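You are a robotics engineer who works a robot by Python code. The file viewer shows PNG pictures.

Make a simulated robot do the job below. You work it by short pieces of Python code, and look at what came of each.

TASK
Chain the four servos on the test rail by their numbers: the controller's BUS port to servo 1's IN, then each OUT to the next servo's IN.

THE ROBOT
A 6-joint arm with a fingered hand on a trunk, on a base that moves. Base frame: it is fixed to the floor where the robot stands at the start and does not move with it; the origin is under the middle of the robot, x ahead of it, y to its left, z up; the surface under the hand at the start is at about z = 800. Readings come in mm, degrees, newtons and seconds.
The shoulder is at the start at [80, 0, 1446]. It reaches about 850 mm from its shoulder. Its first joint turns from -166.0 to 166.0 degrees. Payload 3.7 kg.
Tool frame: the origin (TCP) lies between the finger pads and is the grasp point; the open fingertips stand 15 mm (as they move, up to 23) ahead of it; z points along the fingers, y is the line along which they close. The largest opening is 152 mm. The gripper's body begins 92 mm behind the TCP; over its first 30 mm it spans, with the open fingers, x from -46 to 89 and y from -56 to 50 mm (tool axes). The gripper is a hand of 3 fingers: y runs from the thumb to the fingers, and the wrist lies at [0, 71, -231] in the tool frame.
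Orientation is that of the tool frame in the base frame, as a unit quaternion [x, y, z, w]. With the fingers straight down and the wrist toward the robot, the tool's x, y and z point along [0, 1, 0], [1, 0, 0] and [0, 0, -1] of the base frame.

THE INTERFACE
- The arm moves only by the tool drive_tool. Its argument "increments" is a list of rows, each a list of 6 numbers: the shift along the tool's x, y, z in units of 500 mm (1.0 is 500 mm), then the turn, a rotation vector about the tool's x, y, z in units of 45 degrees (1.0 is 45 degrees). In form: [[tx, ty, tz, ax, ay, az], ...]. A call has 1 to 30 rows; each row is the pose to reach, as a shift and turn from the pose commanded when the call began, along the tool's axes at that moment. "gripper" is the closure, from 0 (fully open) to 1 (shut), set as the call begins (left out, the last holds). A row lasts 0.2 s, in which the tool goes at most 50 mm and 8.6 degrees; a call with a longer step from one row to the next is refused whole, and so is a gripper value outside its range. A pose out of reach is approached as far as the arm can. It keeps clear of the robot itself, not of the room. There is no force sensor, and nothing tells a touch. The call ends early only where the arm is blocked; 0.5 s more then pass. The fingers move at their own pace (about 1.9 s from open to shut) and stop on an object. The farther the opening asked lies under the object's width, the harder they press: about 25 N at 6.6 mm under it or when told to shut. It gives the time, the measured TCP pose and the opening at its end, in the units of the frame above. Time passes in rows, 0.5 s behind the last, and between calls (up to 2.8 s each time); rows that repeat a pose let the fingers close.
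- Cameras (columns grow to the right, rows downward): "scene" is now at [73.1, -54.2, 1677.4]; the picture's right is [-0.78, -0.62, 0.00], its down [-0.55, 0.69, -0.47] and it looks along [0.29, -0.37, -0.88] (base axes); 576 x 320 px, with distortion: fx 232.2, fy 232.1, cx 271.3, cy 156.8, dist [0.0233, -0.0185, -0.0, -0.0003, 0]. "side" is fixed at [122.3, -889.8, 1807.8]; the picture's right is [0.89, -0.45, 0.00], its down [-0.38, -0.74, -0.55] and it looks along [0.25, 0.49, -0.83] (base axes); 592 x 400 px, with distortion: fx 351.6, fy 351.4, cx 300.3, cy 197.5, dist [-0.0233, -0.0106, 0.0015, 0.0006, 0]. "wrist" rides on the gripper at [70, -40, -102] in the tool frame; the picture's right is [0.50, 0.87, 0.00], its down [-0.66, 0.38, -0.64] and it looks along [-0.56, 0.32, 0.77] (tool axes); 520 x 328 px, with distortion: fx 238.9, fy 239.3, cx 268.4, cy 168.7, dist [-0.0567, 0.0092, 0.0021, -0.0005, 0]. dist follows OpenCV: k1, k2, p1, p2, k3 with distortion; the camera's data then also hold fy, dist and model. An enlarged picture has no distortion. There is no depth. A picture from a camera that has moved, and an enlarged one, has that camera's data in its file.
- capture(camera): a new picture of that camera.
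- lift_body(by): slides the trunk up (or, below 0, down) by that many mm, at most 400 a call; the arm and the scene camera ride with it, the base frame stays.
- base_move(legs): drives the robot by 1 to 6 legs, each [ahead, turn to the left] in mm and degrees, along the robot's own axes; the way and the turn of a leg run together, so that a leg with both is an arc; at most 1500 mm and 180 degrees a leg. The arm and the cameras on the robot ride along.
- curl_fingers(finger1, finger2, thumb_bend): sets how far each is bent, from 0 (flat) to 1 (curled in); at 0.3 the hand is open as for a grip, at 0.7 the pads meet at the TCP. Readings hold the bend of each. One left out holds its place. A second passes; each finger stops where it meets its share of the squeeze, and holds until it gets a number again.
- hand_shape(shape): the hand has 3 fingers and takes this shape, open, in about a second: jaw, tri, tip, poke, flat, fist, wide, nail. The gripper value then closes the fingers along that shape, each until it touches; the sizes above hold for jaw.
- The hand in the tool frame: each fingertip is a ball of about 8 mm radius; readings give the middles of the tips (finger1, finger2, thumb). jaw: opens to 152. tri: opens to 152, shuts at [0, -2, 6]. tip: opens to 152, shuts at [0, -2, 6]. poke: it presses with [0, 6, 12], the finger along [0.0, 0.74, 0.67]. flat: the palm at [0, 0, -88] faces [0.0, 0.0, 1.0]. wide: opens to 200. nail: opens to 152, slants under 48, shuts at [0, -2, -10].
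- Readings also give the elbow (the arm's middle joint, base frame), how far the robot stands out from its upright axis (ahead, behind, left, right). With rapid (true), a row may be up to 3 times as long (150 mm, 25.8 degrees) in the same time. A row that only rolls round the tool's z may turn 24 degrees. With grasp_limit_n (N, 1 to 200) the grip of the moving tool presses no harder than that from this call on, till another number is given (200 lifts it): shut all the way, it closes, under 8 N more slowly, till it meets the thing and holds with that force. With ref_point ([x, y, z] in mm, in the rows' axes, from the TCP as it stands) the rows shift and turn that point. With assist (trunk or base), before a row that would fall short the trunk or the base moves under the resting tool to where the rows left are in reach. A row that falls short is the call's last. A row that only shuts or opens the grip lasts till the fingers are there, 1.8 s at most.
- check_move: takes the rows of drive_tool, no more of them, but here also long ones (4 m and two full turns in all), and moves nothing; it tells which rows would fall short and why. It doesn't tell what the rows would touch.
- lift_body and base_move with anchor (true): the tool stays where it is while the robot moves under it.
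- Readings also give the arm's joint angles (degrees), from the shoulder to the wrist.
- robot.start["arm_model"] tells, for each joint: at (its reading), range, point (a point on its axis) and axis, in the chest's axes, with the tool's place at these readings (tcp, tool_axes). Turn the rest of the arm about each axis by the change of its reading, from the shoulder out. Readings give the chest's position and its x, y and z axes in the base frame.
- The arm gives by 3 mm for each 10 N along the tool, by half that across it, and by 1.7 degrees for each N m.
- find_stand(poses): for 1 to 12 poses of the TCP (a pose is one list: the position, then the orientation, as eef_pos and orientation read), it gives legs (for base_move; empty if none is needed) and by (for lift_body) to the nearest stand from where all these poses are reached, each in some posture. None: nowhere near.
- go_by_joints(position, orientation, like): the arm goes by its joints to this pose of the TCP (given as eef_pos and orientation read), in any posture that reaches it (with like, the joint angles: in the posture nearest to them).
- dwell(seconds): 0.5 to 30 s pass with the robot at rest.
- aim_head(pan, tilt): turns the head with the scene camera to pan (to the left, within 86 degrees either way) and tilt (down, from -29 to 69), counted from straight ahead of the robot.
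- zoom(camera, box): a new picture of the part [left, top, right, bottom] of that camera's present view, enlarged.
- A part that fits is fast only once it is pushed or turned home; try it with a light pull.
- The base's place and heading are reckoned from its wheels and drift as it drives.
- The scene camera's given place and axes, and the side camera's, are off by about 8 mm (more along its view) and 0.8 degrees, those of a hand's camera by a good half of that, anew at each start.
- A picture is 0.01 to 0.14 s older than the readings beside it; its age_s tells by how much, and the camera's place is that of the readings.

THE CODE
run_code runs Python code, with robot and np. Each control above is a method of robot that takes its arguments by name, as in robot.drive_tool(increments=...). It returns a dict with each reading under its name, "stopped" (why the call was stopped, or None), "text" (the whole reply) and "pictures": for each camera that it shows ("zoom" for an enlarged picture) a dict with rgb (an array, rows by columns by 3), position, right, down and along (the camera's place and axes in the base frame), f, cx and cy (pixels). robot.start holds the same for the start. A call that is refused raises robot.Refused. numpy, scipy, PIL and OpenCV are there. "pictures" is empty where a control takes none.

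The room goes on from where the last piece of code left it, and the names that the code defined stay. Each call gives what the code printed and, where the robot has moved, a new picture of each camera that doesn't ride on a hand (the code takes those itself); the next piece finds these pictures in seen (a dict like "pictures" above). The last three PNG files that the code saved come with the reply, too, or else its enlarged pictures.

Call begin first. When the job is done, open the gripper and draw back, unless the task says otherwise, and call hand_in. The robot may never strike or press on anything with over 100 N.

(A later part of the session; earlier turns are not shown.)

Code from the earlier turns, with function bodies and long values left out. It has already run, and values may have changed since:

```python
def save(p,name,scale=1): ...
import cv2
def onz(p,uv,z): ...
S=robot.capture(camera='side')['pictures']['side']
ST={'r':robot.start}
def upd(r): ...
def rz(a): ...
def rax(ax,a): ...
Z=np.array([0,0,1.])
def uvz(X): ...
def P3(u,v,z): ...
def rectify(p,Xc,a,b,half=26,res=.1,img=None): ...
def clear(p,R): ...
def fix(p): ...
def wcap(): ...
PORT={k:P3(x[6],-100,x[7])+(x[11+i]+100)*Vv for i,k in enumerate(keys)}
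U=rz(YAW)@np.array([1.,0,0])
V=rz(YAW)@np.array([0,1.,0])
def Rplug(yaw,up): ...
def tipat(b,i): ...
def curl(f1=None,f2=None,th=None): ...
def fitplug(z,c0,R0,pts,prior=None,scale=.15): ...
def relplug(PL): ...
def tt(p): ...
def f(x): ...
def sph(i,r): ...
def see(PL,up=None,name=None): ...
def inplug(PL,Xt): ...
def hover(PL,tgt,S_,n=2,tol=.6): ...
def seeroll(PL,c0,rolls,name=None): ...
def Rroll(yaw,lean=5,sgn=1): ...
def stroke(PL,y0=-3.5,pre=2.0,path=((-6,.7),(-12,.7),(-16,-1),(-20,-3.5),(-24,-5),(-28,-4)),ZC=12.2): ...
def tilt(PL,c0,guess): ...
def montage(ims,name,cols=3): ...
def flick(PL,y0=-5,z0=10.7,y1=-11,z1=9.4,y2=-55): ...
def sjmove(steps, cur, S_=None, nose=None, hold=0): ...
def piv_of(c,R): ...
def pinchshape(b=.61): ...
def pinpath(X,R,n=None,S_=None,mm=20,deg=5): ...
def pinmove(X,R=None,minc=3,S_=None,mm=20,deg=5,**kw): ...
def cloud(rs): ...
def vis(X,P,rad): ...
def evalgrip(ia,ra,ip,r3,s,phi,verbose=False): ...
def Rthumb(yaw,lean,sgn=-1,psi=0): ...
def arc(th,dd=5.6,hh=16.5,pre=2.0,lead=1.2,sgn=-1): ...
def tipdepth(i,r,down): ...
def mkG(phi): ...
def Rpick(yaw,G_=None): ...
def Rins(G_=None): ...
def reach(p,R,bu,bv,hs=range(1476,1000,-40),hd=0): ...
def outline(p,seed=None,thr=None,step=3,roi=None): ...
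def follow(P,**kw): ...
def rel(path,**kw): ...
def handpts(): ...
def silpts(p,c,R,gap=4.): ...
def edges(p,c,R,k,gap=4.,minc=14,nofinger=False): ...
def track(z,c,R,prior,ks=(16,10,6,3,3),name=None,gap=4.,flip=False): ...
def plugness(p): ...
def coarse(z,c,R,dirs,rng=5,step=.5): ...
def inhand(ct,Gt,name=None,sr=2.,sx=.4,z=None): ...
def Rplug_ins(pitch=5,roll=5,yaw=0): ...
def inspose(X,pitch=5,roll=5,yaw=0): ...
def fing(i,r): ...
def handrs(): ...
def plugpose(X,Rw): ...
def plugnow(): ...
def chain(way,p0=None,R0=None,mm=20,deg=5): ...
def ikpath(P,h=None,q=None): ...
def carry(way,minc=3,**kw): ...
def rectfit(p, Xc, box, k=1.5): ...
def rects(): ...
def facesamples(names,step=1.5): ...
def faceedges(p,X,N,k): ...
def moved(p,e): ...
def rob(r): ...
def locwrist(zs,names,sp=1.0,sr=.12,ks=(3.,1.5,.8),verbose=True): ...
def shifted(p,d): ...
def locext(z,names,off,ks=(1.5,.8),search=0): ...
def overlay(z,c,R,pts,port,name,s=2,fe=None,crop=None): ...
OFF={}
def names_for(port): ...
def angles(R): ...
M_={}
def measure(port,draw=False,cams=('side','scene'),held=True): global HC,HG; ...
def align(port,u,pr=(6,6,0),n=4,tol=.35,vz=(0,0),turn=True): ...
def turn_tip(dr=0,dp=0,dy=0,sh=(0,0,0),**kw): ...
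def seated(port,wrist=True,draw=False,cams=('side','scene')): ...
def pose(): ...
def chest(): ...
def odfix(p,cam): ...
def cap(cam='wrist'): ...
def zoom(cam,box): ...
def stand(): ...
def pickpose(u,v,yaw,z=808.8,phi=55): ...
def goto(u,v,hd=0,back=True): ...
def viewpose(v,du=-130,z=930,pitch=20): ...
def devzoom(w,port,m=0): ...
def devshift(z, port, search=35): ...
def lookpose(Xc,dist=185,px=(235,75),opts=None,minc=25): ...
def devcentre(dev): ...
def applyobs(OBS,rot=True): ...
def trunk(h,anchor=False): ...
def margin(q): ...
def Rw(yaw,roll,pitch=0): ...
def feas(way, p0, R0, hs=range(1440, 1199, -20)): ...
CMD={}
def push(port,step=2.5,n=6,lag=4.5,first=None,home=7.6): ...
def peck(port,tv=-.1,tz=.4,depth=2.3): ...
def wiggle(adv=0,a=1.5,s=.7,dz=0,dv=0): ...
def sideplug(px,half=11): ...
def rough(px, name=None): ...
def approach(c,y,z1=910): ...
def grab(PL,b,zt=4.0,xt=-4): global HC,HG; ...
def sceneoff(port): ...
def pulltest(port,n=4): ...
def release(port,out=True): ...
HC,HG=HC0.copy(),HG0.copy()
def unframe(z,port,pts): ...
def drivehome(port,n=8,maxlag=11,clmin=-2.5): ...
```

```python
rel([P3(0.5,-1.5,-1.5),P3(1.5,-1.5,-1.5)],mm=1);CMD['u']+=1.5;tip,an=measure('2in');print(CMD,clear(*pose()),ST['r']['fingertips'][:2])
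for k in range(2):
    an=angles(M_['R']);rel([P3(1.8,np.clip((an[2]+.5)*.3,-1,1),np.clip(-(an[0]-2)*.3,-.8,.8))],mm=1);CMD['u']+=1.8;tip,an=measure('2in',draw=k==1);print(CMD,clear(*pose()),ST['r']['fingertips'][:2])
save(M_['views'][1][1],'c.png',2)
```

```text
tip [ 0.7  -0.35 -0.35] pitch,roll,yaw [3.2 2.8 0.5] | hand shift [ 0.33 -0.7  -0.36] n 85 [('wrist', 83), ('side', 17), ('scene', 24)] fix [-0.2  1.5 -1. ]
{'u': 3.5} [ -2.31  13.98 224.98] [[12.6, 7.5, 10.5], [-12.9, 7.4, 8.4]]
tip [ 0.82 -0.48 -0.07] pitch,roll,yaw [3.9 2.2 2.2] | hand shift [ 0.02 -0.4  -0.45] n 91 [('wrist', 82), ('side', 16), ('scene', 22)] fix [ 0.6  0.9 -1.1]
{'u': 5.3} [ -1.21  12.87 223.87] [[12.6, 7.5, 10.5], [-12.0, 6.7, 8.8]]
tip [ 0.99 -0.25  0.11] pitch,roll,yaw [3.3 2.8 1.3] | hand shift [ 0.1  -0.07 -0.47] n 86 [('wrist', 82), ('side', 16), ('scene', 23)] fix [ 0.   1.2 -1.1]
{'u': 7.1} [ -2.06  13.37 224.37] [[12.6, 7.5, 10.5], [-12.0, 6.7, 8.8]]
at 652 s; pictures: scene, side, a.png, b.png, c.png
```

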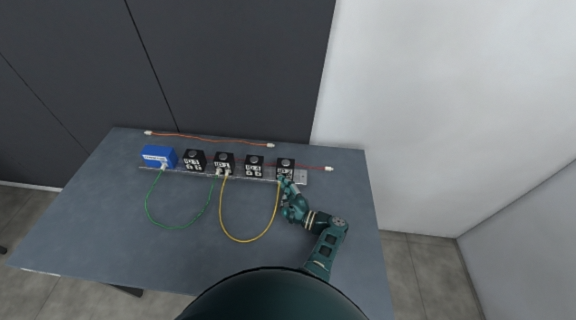

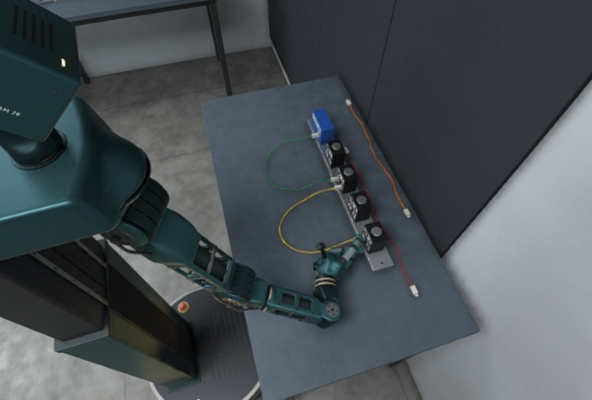

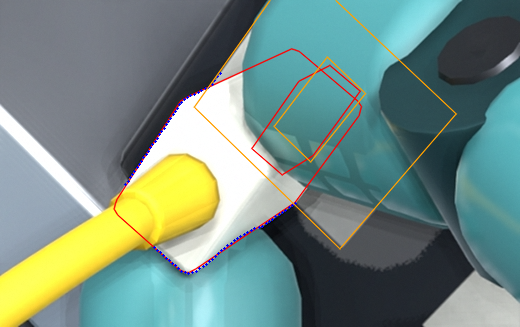

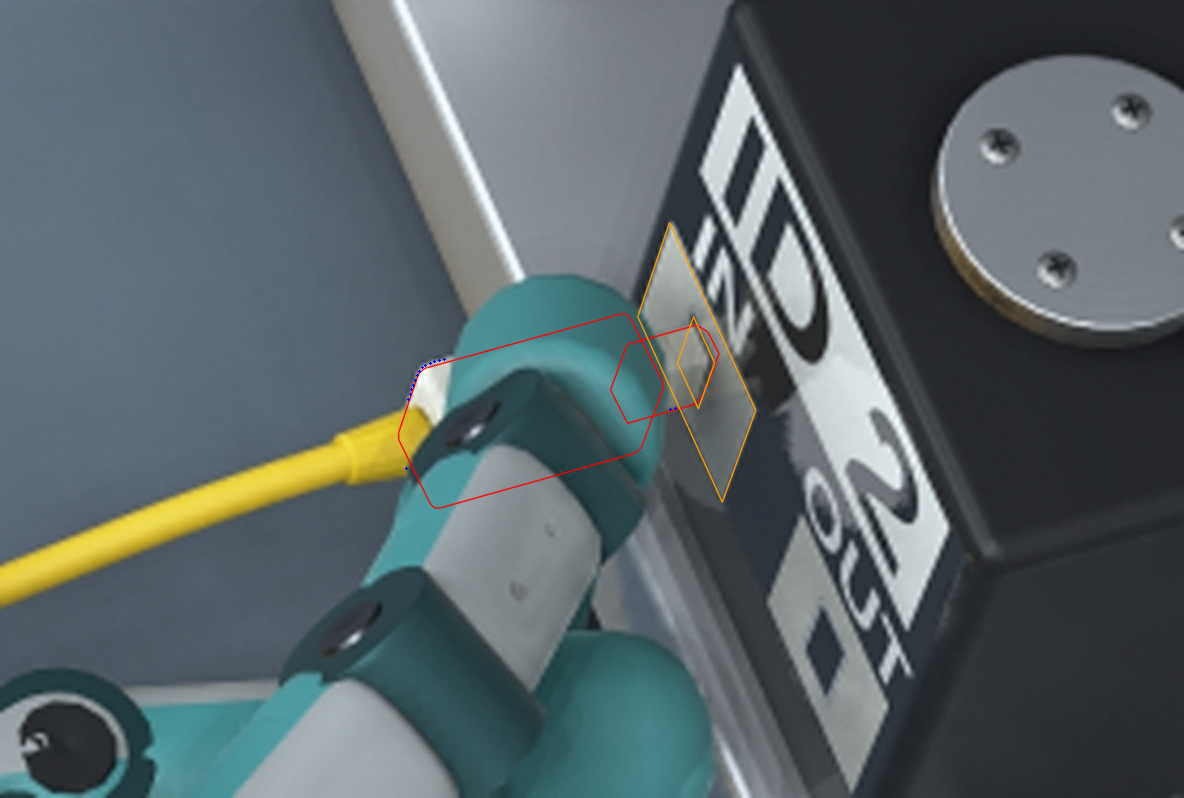

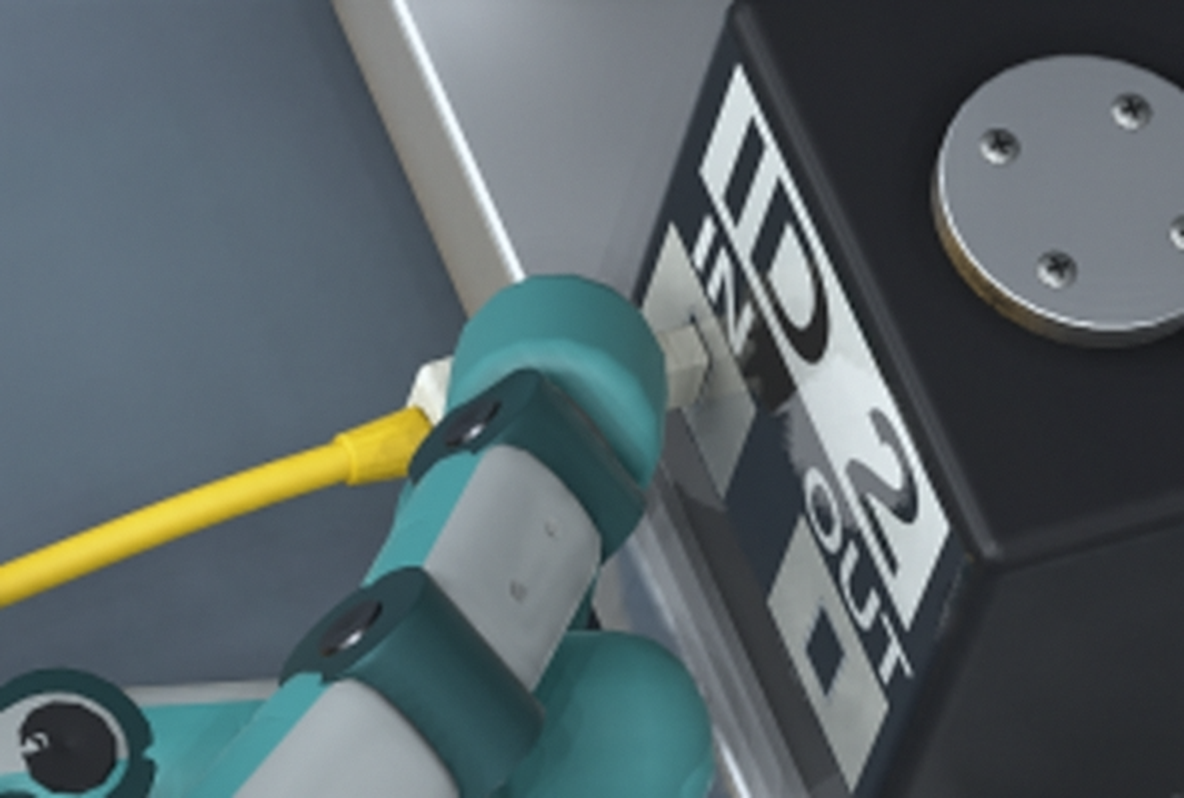

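```python
def faceview(z,port,half=9,res=.03):
    im,s=rectify(z,PORT[port],-V,-Z,half,res,img=z['rgb']);im=np.clip((im.astype(float)-20)*1.5,0,255).astype('uint8').copy()
    f=lambda a:int(round((a+half)/res))
    for a in range(-8,9):
        cv2.line(im,(f(a),0),(f(a),10 if a else 25),(255,0,0),1);cv2.line(im,(0,f(a)),(10 if a else 25,f(a)),(255,0,0),1)
    for sv,sz,col in[(2.05,4.49,(255,0,0)),(2.72,5.1,(0,160,255))]:
        for a in(-1,1):
            for b in(-1,1): cv2.circle(im,(f(a*sv),f(b*sz)),3,col,-1)
    return im
zs=M_['views'][1][1];zc=M_['views'][2][1]
im=np.hstack([faceview(zs,'2in'),faceview(zs,'2out')]);save(dict(rgb=im),'a.png')
w=wcap();zw=fix(zoom('wrist',[300,150,420,226]));save(zw,'b.png',2)
```

```text
at 652 s; pictures: a.png, b.png
```

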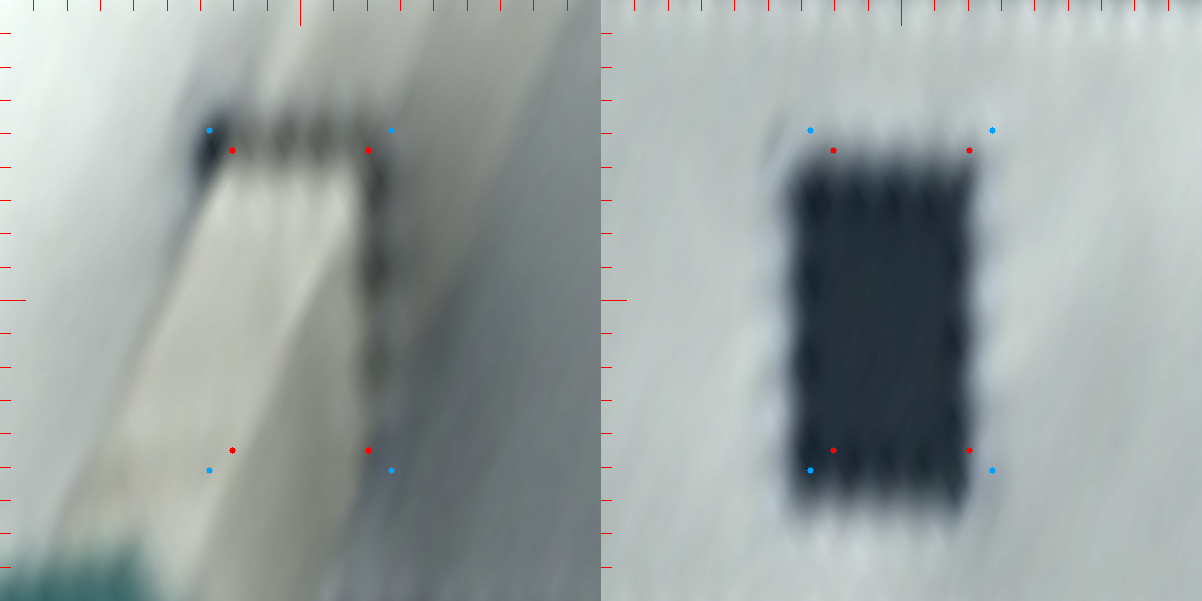

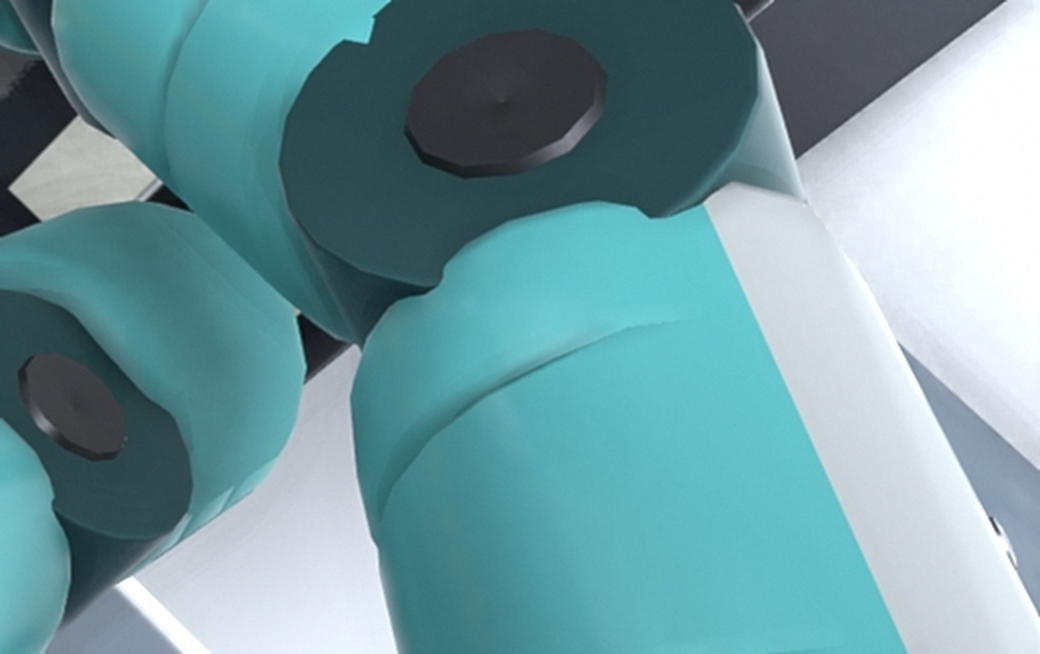

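```python
def turn_pinch(dr=0,dp=0,dy=0,sh=(0,0,0),**kw):
    p,R=pose();arm=R@np.array([0,7,10.]);dR=rz(dy)@rax(V,dp)@rax(U,dr)
    return rel([(P3(*sh)-(dR@arm-arm),dR)],mm=2,deg=1,**kw)
turn_pinch(0,4,0,sh=(0,0,-1.0));tip,an=measure('2in');print(clear(*pose()),ST['r']['fingertips'][:2],np.round(HG[0],3))
turn_pinch(0,2,0,sh=(0,0,-.8));tip,an=measure('2in',draw=True);print(clear(*pose()),ST['r']['fingertips'][:2],np.round(HG[0],3))
save(dict(rgb=faceview(M_['views'][1][1],'2in')),'c.png')
```

```text
tip [ 1.16 -0.29  0.05] pitch,roll,yaw [2.8 2.8 0.9] | hand shift [0.08 0.06 0.1 ] n 85 [('wrist', 87), ('side', 16), ('scene', 26)] fix [ 0.   0.3 -0.7]
[  0.44  11.23 222.23] [[12.6, 7.5, 10.5], [-12.5, 7.0, 9.5]] [0.06 1.   0.02]
tip [ 1.28 -0.28  0.11] pitch,roll,yaw [2.1 2.8 1. ] | hand shift [-0.07 -0.12 -0.12] n 85 [('wrist', 87), ('side', 16), ('scene', 28)] fix [-0.4  0.4 -0.5]
[  1.7   10.66 221.66] [[11.8, 7.2, 10.1], [-12.5, 7.0, 9.5]] [0.11 0.99 0.02]
at 654 s; pictures: scene, side, a.png, b.png, c.png
```

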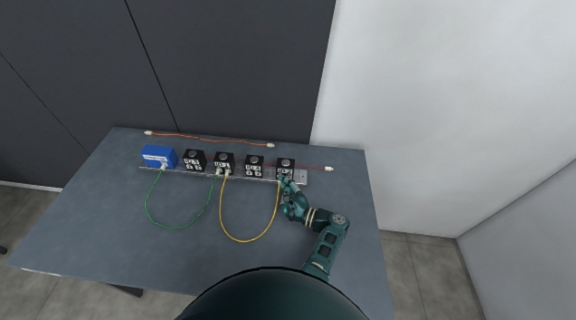

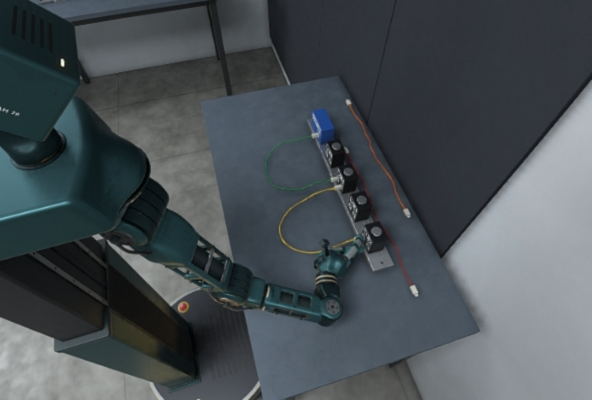

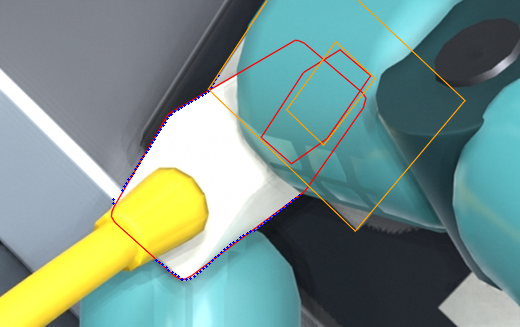

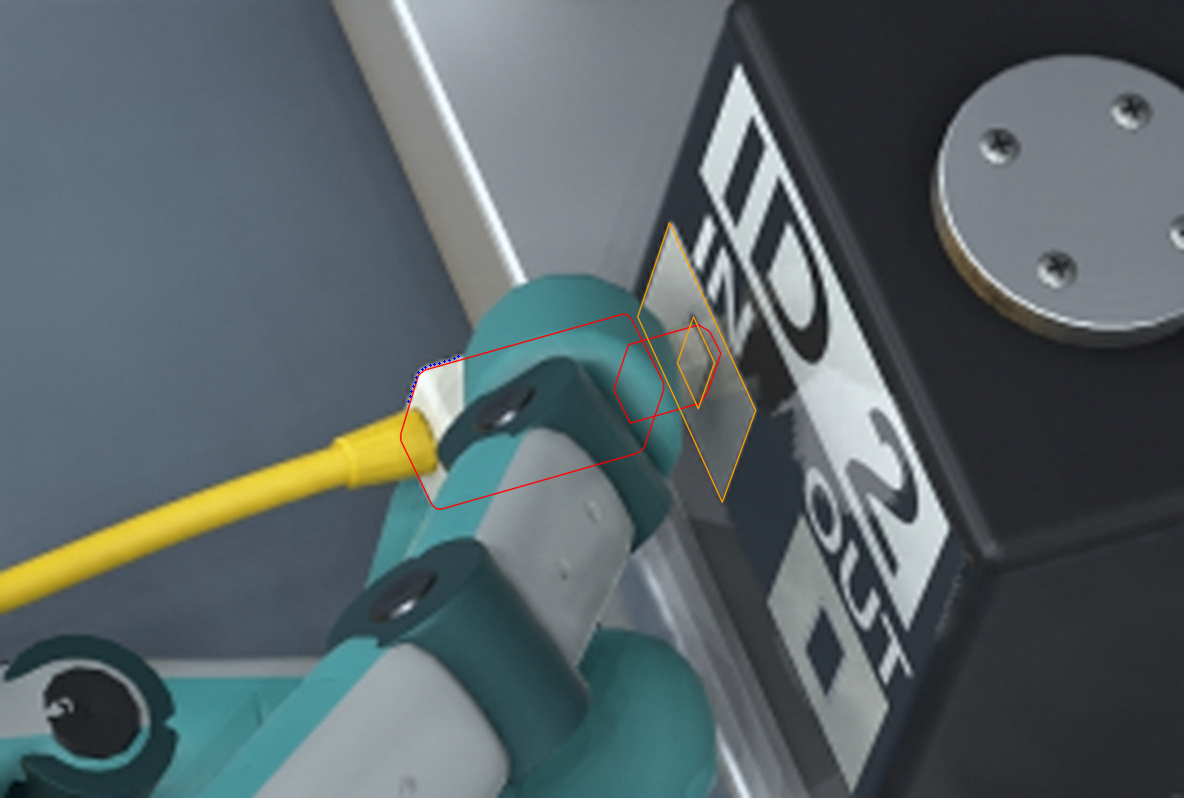

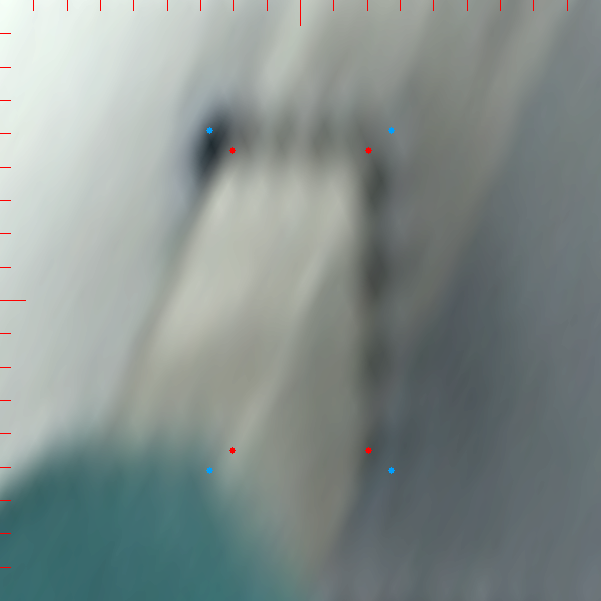

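```python
turn_tip(0,-2,-1,sh=(1.2,0,0));CMD['u']+=1.2;tip,an=measure('2in');print(CMD,clear(*pose()),ST['r']['fingertips'][:2],np.round(HG[0],3))
for k in range(2):
    an=angles(M_['R']);rel([P3(1.6,np.clip((an[2]+.5)*.3,-1,1),np.clip(-(an[0]-0)*.3,-.8,.8))],mm=1);CMD['u']+=1.6;tip,an=measure('2in',draw=k==1);print(CMD,clear(*pose()),ST['r']['fingertips'][:2],HC)
save(dict(rgb=faceview(M_['views'][1][1],'2in')),'c.png')
```

```text
tip [ 0.97 -0.27  0.14] pitch,roll,yaw [0.4 2.4 0.3] | hand shift [-0.08 -0.07 -0.57] n 85 [('wrist', 87), ('side', 17), ('scene', 11)] fix [ 0.4  0.6 -0.9]
{'u': 8.299999999999999} [ -0.57  11.92 222.92] [[11.8, 7.2, 10.1], [-12.5, 7.0, 9.5]] [0.1  0.99 0.01]
tip [ 1.   -0.29  0.1 ] pitch,roll,yaw [-0.5  2.3  0.7] | hand shift [-0.   -0.22 -0.28] n 86 [('wrist', 87), ('side', 17), ('scene', 26)] fix [ 0.4  0.6 -0.9]
{'u': 9.899999999999999} [ -0.97  11.57 222.57] [[12.4, 7.1, 9.2], [-13.1, 7.9, 8.9]] [ 0.85  4.94 15.64]
tip [ 1.04 -0.25  0.11] pitch,roll,yaw [-2.5  2.4  0.2] | hand shift [-0.44 -0.09 -0.58] n 86 [('wrist', 89), ('side', 17), ('scene', 27)] fix [ 0.2  1.  -1. ]
{'u': 11.499999999999998} [  0.13   9.53 220.53] [[12.4, 7.1, 9.2], [-13.1, 7.9, 8.9]] [ 0.41  4.85 15.06]
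at 657 s; pictures: scene, side, a.png, b.png, c.png
```

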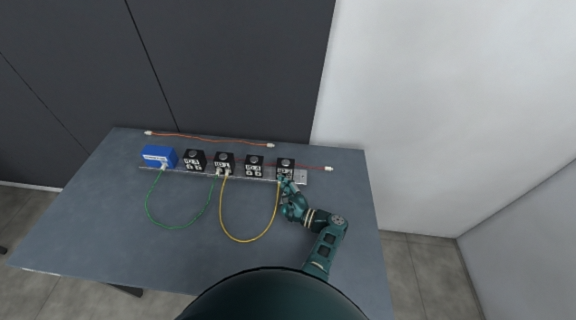

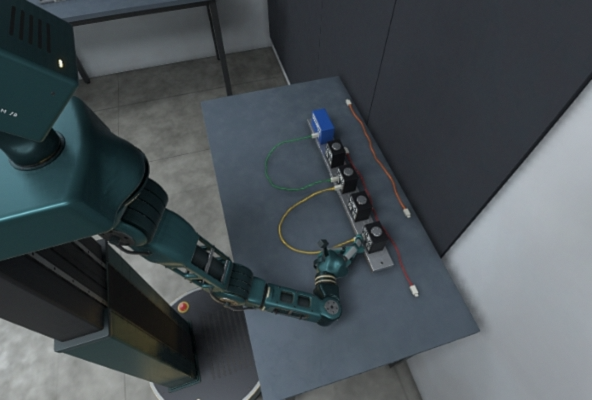

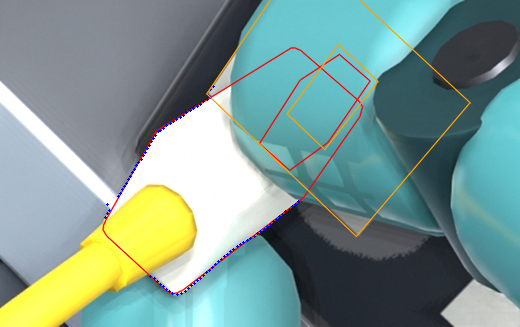

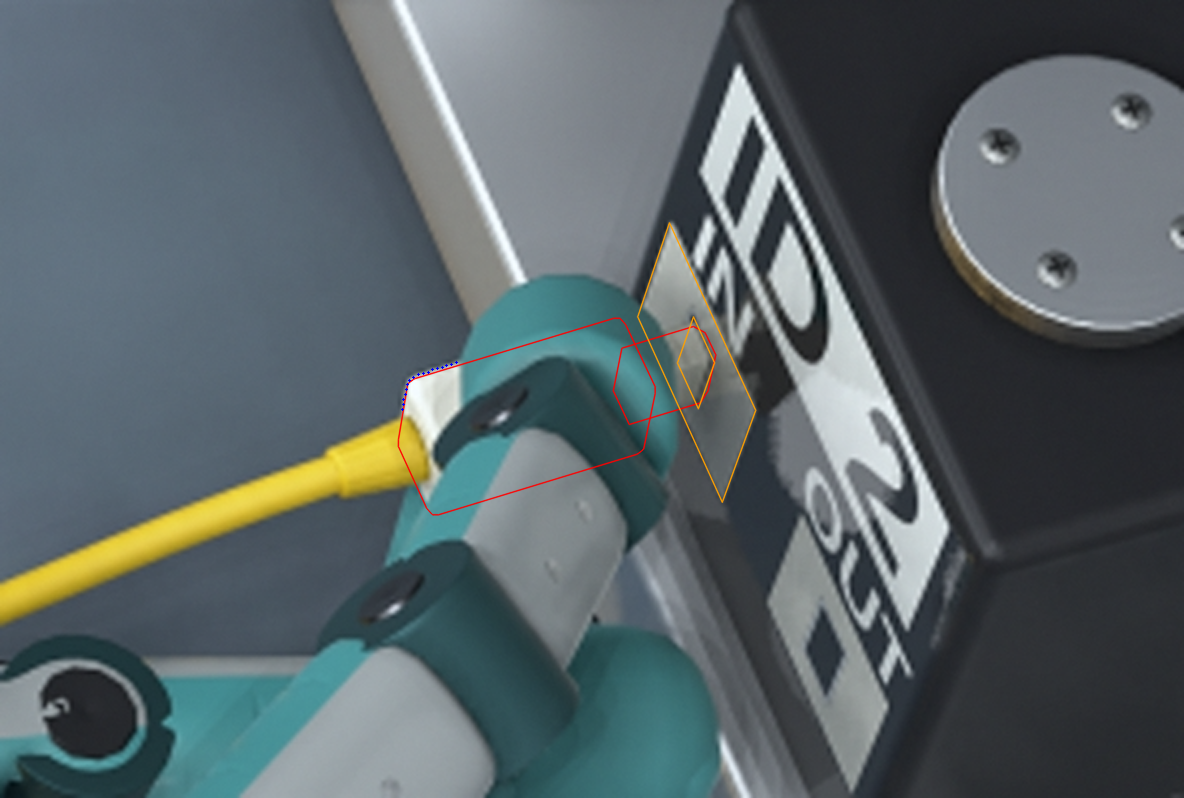

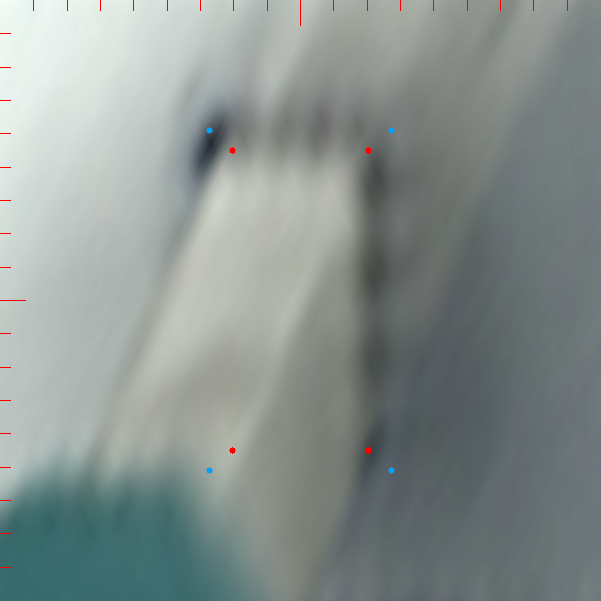

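```python
turn_tip(3,3,0,sh=(-3,0,0));CMD['u']-=3;tip,an=measure('2in',draw=True);print(CMD,clear(*pose()),ST['r']['fingertips'][:2],np.round(HG[0],3),HC)
save(dict(rgb=faceview(M_['views'][1][1],'2in')),'c.png')
```

```text
tip [ 2.9  -0.23  0.14] pitch,roll,yaw [-4.   1.3 -1.8] | hand shift [-0.22  0.49  0.79] n 85 [('wrist', 90), ('side', 17), ('scene', 23)] fix [-0.4  0.1 -0.5]
{'u': 8.499999999999998} [ -1.51   8.36 219.36] [[12.4, 7.1, 9.2], [-14.1, 8.0, 10.2]] [0.23 0.97 0.03] [ 0.2   5.34 15.85]
at 659 s; pictures: scene, side, a.png, b.png, c.png
```

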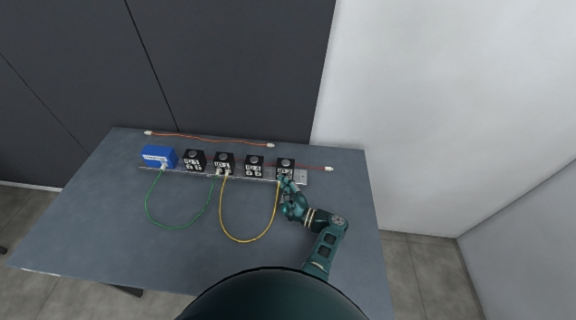

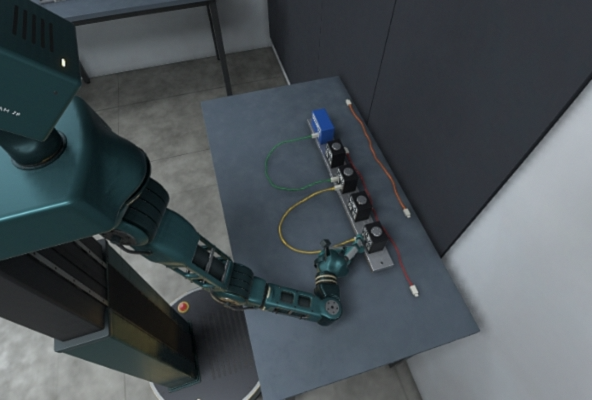

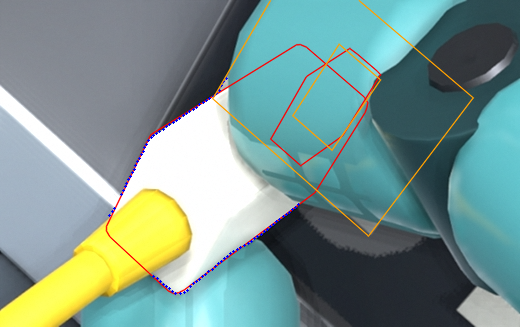

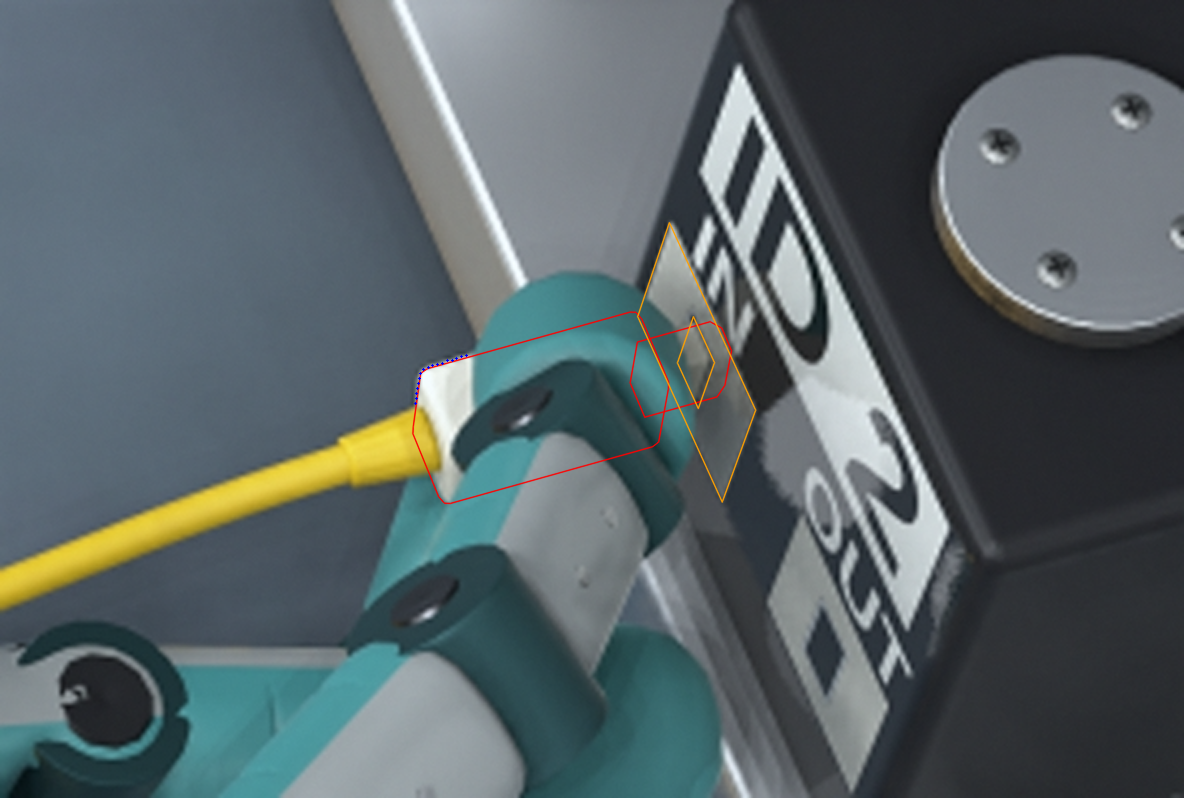

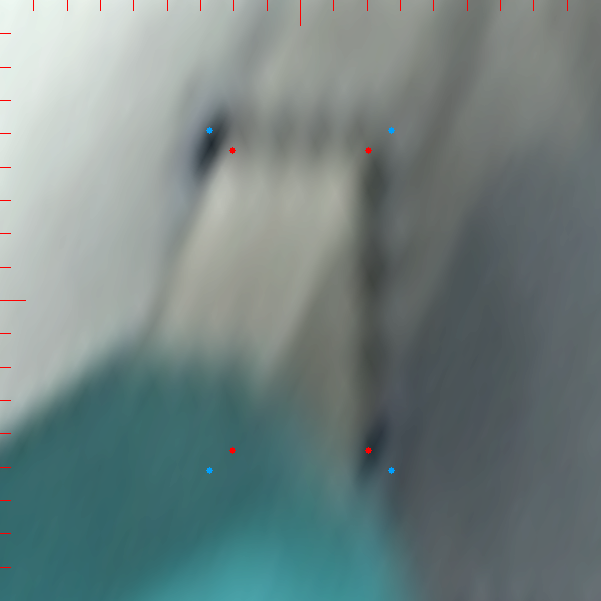

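```python
turn_pinch(0,-1.5,0,sh=(1.5,-.4,1.8));CMD['u']+=1.5;tip,an=measure('2in');print(CMD,clear(*pose()),np.round(HG[0],3),HC)
def home(port,n=7,maxlag=11,draw=True):
    last=M_['tip'][0]
    for k in range(n):
        an=angles(M_['R']);cl=clear(*pose());dz=np.clip(-(an[0]-.5)*.3,-.8,.8);dp=0
        if cl[0]+dz<-1.8: dp=1.2
        turn_pinch(np.clip(an[1]-1,-1,1)*.7,dp,0,sh=(1.8,np.clip((an[2]+.5)*.3,-1,1),dz));CMD['u']+=1.8;tip,an=measure(port);print('   ',round(CMD['u'],1),clear(*pose()),np.round(HG[0],2),HC)
        if (tip[0]>6.7 and tip[0]-last<.2) or CMD['u']-tip[0]>maxlag+(3 if tip[0]>6 else 0): break
        last=tip[0]
    if draw: measure(port,draw=True)
    return tip
tip=home('2in',n=6)
```

```text
tip [ 3.12 -0.22  0.23] pitch,roll,yaw [-4.6  1.4 -1.2] | hand shift [-0.7  -0.22 -0.14] n 85 [('wrist', 87), ('side', 18), ('scene', 22)] fix [ 0.3 -0.2 -0.8]
{'u': 9.999999999999998} [ -1.88   8.09 219.09] [0.22 0.97 0.04] [-0.5   5.12 15.71]
tip [ 3.45 -0.21  0.21] pitch,roll,yaw [-3.5  1.6 -0.6] | hand shift [-0.44 -0.24 -0.44] n 85 [('wrist', 88), ('side', 18), ('scene', 22)] fix [ 0.2  0.5 -0.6]
    11.8 [  0.03   7.08 218.08] [0.21 0.98 0.05] [-0.94  4.88 15.26]
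tip [ 3.81 -0.19  0.22] pitch,roll,yaw [-3.9  1.4 -0.5] | hand shift [-0.43 -0.12 -0.25] n 84 [('wrist', 89), ('side', 18), ('scene', 24)] fix [ 0.1  0.9 -1.3]
    13.6 [ -0.38   6.38 217.38] [0.21 0.98 0.05] [-1.37  4.76 15.01]
tip [ 7.46 -0.16  0.28] pitch,roll,yaw [-1.5  1.9 -0.5] | hand shift [-0.13 -0.05 -0.11] n 87 [('wrist', 81), ('side', 10), ('scene', 24)] fix [-0.3  1.2 -1.3]
    15.4 [  0.92   1.85 212.85] [0.17 0.98 0.06] [-1.49  4.72 14.9 ]
tip [ 7.79 -0.19  0.25] pitch,roll,yaw [ 0.7  1.9 -0.4] | hand shift [ 0.01 -0.2  -0.21] n 85 [('wrist', 86), ('side', 9), ('scene', 27)] fix [ 0.8  0.2 -1.3]
    17.2 [  0.49   3.   214.  ] [0.13 0.99 0.08] [-1.49  4.51 14.68]
tip [ 7.77 -0.15  0.23] pitch,roll,yaw [ 1.1  1.7 -0. ] | hand shift [-0.09 -0.33 -0.65] n 88 [('wrist', 86), ('side', 20), ('scene', 29)] fix [-0.   1.4 -0.7]
    19.0 [  0.79   1.15 212.15] [0.13 0.99 0.08] [-1.58  4.19 14.03]
tip [ 7.77 -0.16  0.24] pitch,roll,yaw [ 1.1  1.7 -0.1] | hand shift [-0.01  0.    0.02] n 87 [('wrist', 87), ('side', 19), ('scene', 30)] fix [-0.   1.4 -0.7]
at 663 s; pictures: scene, side, a.png, b.png, c.png
```

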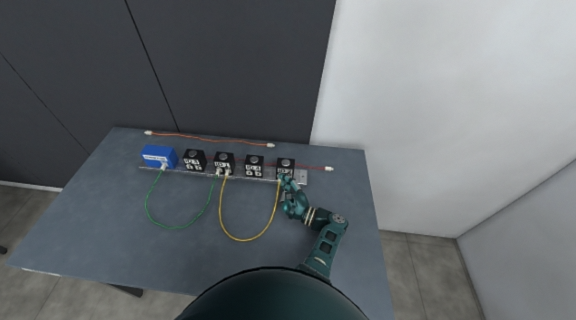

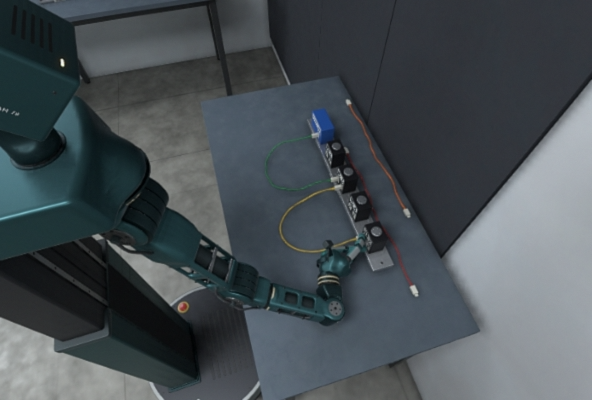

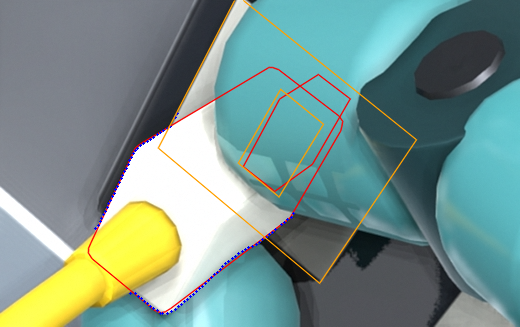

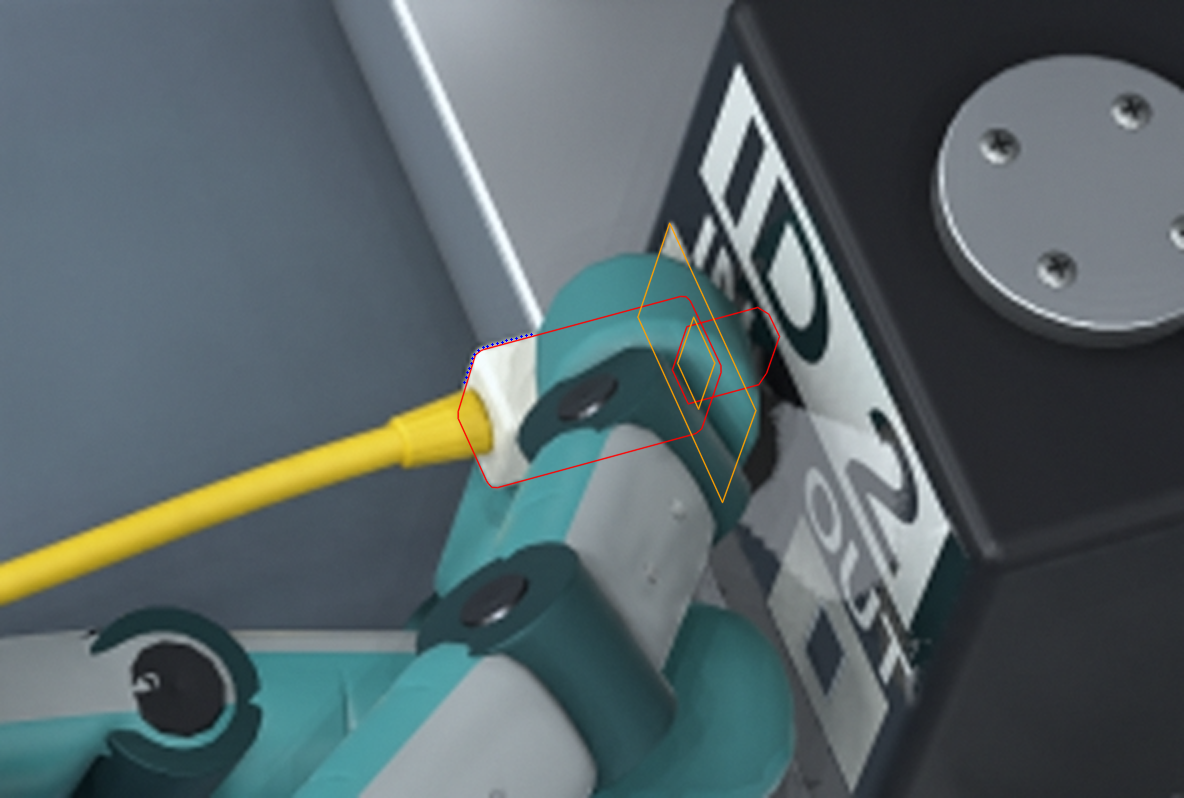

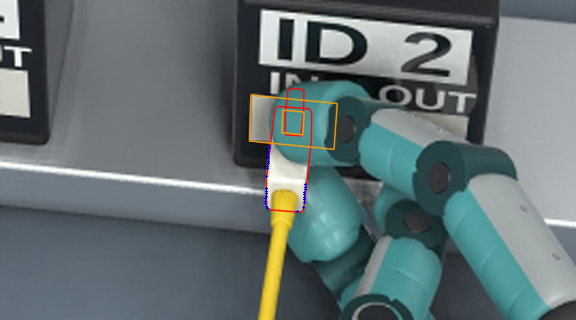

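```python
pulltest('2in');print(CMD)
release('2in');sceneoff('2in');seated('2in',draw=True)
```

```text
tip [ 7.85 -0.17  0.25] pitch,roll,yaw [ 0.9  1.4 -0. ] | hand shift [0.05 0.28 0.42] n 86 [('wrist', 86), ('side', 9), ('scene', 25)] fix [ 0.   1.2 -1.2]
tip [ 7.83 -0.16  0.24] pitch,roll,yaw [ 1.1  1.4 -0.2] | hand shift [0.07 0.23 0.44] n 85 [('wrist', 82), ('side', 8), ('scene', 25)] fix [ 0.3  1.5 -0.6]
tip [ 7.79 -0.16  0.22] pitch,roll,yaw [ 1.   1.5 -0.6] | hand shift [0.41 0.47 0.57] n 90 [('wrist', 76), ('side', 8), ('scene', 23)] fix [-0.6  1.6 -1.4]
tip [ 7.69 -0.22  0.19] pitch,roll,yaw [ 1.2  1.4 -2.7] | hand shift [0.15 0.57 0.94] n 84 [('wrist', 78), ('side', 8), ('scene', 23)] fix [ 0.7  0.3 -1.3]
{'u': 8.200000000000003}
[[18.5, 10.8, 10.4], [-19.2, 11.5, 8.3], [0.5, 36.2, -11.9]]
cams [-0.0029, -0.0066] 273 [-0.0133, 0.0032] 281
2in seated tip [7.34 0.09 0.11] pitch,roll,yaw [ 3.3  3.2 -0.3] [('wrist', 42), ('side', 67), ('scene', 39)]
at 673 s; pictures: scene, side, a.png, b.png, c.png
```

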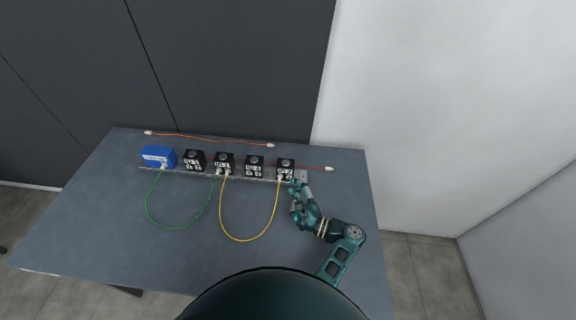

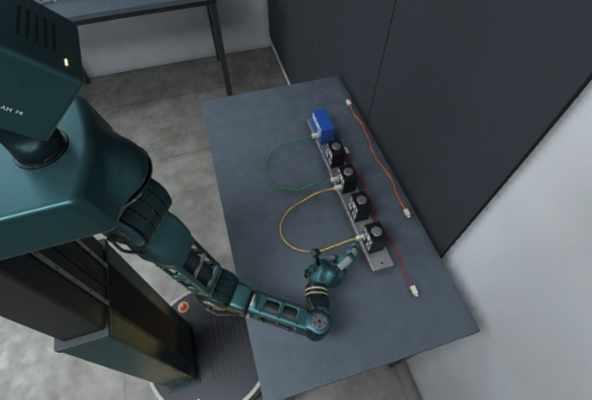

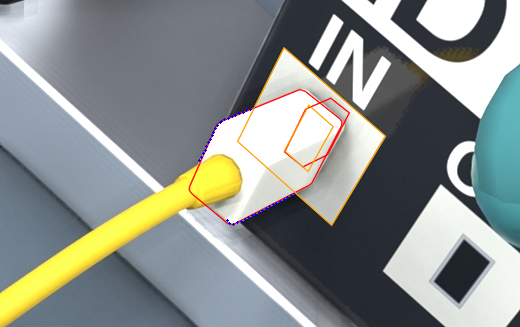

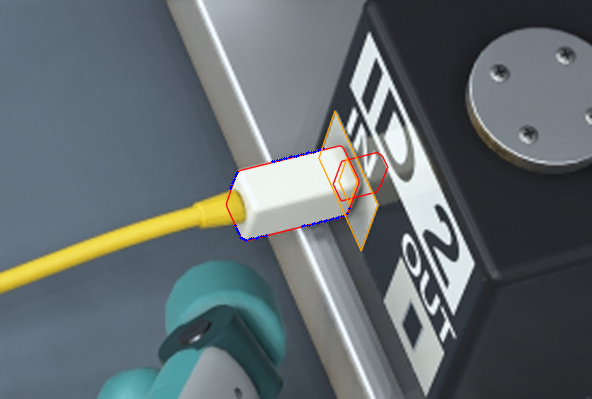

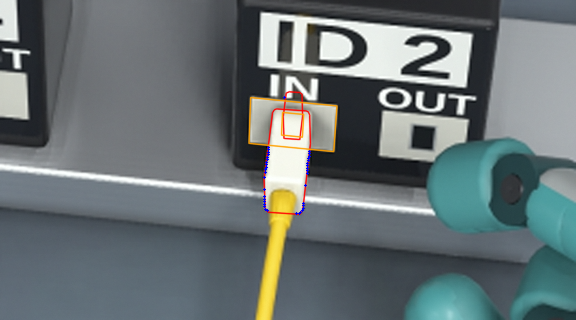

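```python
r=rel([P3(-30,0,25)],mm=20);r=trunk(1400)
R2=rough((415,291),'a.png');O2=rough((407,213),'b.png');O1=rough((348.5,102))
sd=shifted(cap('side'),OFF['side']*S['f'])
for px in [(338,77),(480,331),(443,258)]: print('back edge',uvz(onz(sd,np.array(px,float),800)))
z=zoom('side',[330,170,460,320]);save(z,'c.png',2)
T={'r2':pickpose(R2[0][0],R2[0][1],R2[1]),'r2up':pickpose(R2[0][0],R2[0][1],R2[1],z=880),'high':pickpose(680,-720,-90,z=1330),'high2':pickpose(450,-720,-90,z=1330)}
for k in('2out','3in','3out','4in'): T[k]=inspose(PORT[k]+U*8,9,0)
for st in [(17,-476,0),(80,-476,0),(120,-450,0),(160,-420,0),(200,-400,0)]:
    print(st,{k:(lambda o:(o[-1][0],o[0][0]) if o else None)(reach(*T[k],st[0],st[1],hs=range(1476,1000,-40),hd=st[2])) for k in T})
```

```text
rough [ 705.22 -628.6   804.78] -90.6 flat 0.06
rough [ 805.64 -382.43  804.78] -91.1 flat 0.02
rough [818.7  172.95 804.78] 88.9 flat 0.04
back edge [839.04 349.53 800.  ]
back edge [ 829.6  -788.27  800.  ]
back edge [ 841.4  -563.04  800.  ]
(17, -476, 0) {'r2': None, 'r2up': None, 'high': None, 'high2': None, '2out': (1036, 1316), '3in': (1036, 1316), '3out': (1036, 1316), '4in': (1036, 1356)}
(80, -476, 0) {'r2': (1116, 1236), 'r2up': (1196, 1316), 'high': None, 'high2': None, '2out': (1036, 1356), '3in': (1036, 1356), '3out': (1036, 1356), '4in': (1036, 1396)}
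(120, -450, 0) {'r2': (1196, 1316), 'r2up': (1236, 1356), 'high': None, 'high2': None, '2out': (1036, 1076), '3in': (1036, 1396), '3out': (1036, 1396), '4in': (1036, 1396)}
(160, -420, 0) {'r2': (1196, 1356), 'r2up': (1276, 1436), 'high': None, 'high2': None, '2out': None, '3in': (1036, 1396), '3out': (1036, 1436), '4in': (1036, 1396)}
(200, -400, 0) {'r2': (1236, 1396), 'r2up': (1316, 1476), 'high': None, 'high2': None, '2out': None, '3in': (1076, 1436), '3out': (1076, 1436), '4in': (1076, 1436)}
at 676 s; pictures: scene, side, a.png, b.png, c.png
```

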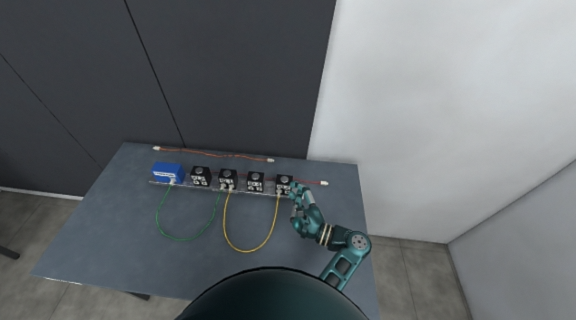

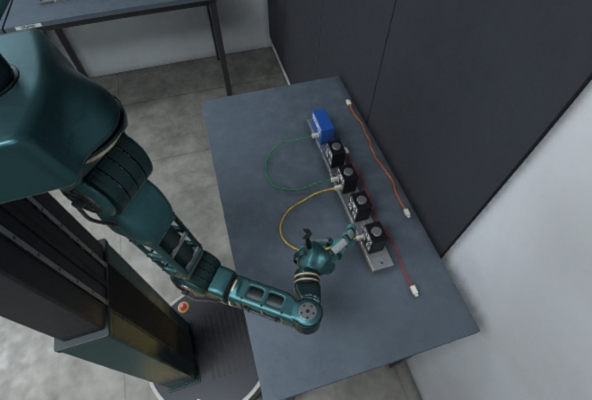

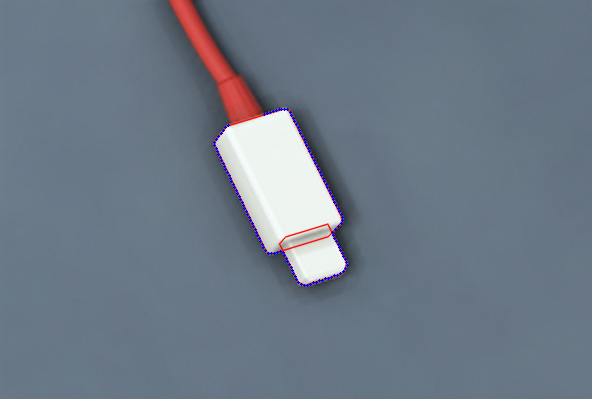

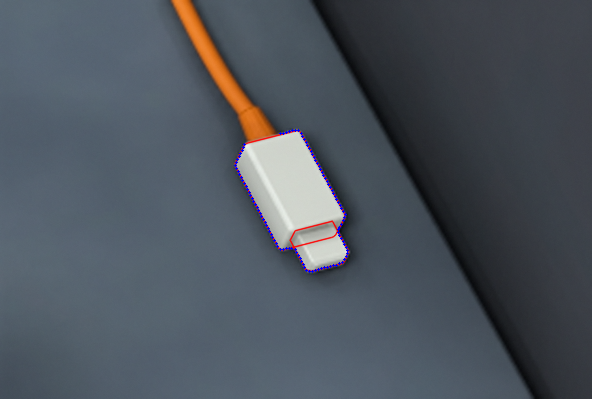

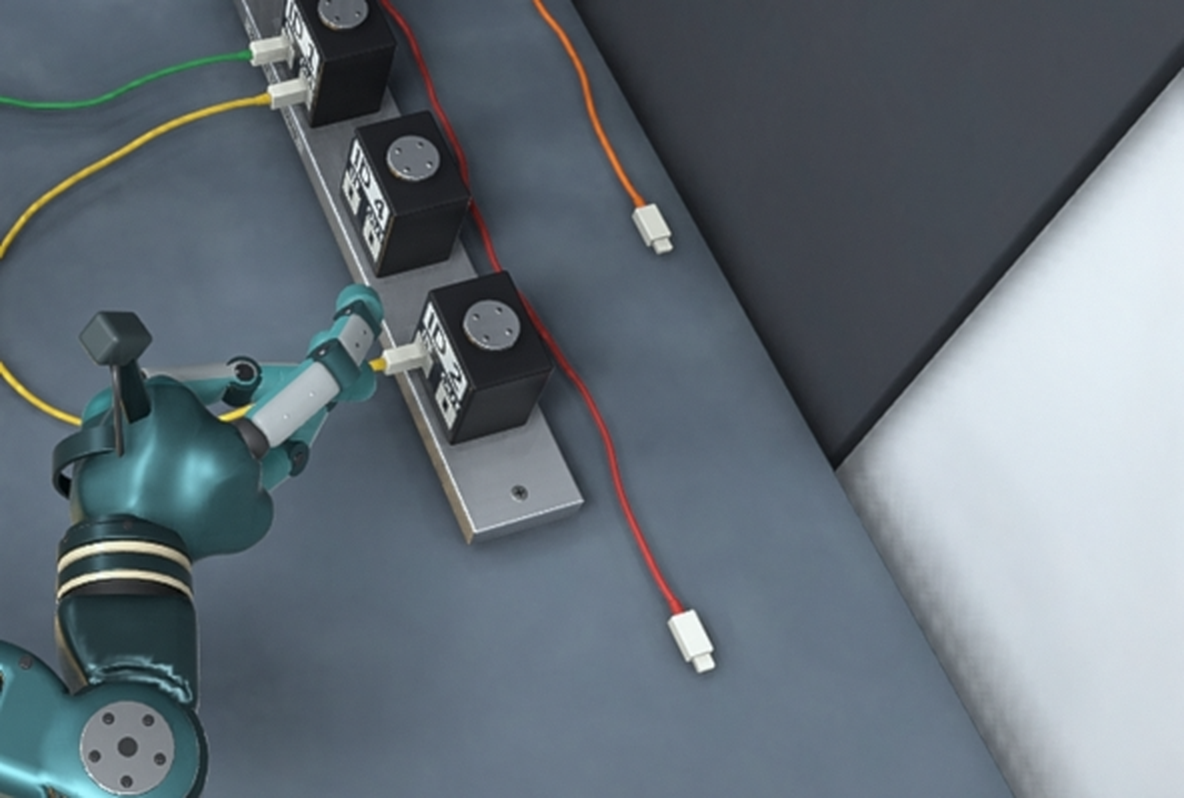

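```python
z=zoom('side',[240,330,430,400]);save(z,'a.png',2);ZL=shifted(z,OFF['side']*z['f'])
r=upd(robot.aim_head(pan=-50,tilt=69));p=cap('scene');save(p,'b.png',2);PS1=p
r=upd(robot.aim_head(pan=65,tilt=60));p=cap('scene');save(p,'c.png',2);PS2=p
```

```text
at 680 s; pictures: scene, side, a.png, b.png, c.png
```

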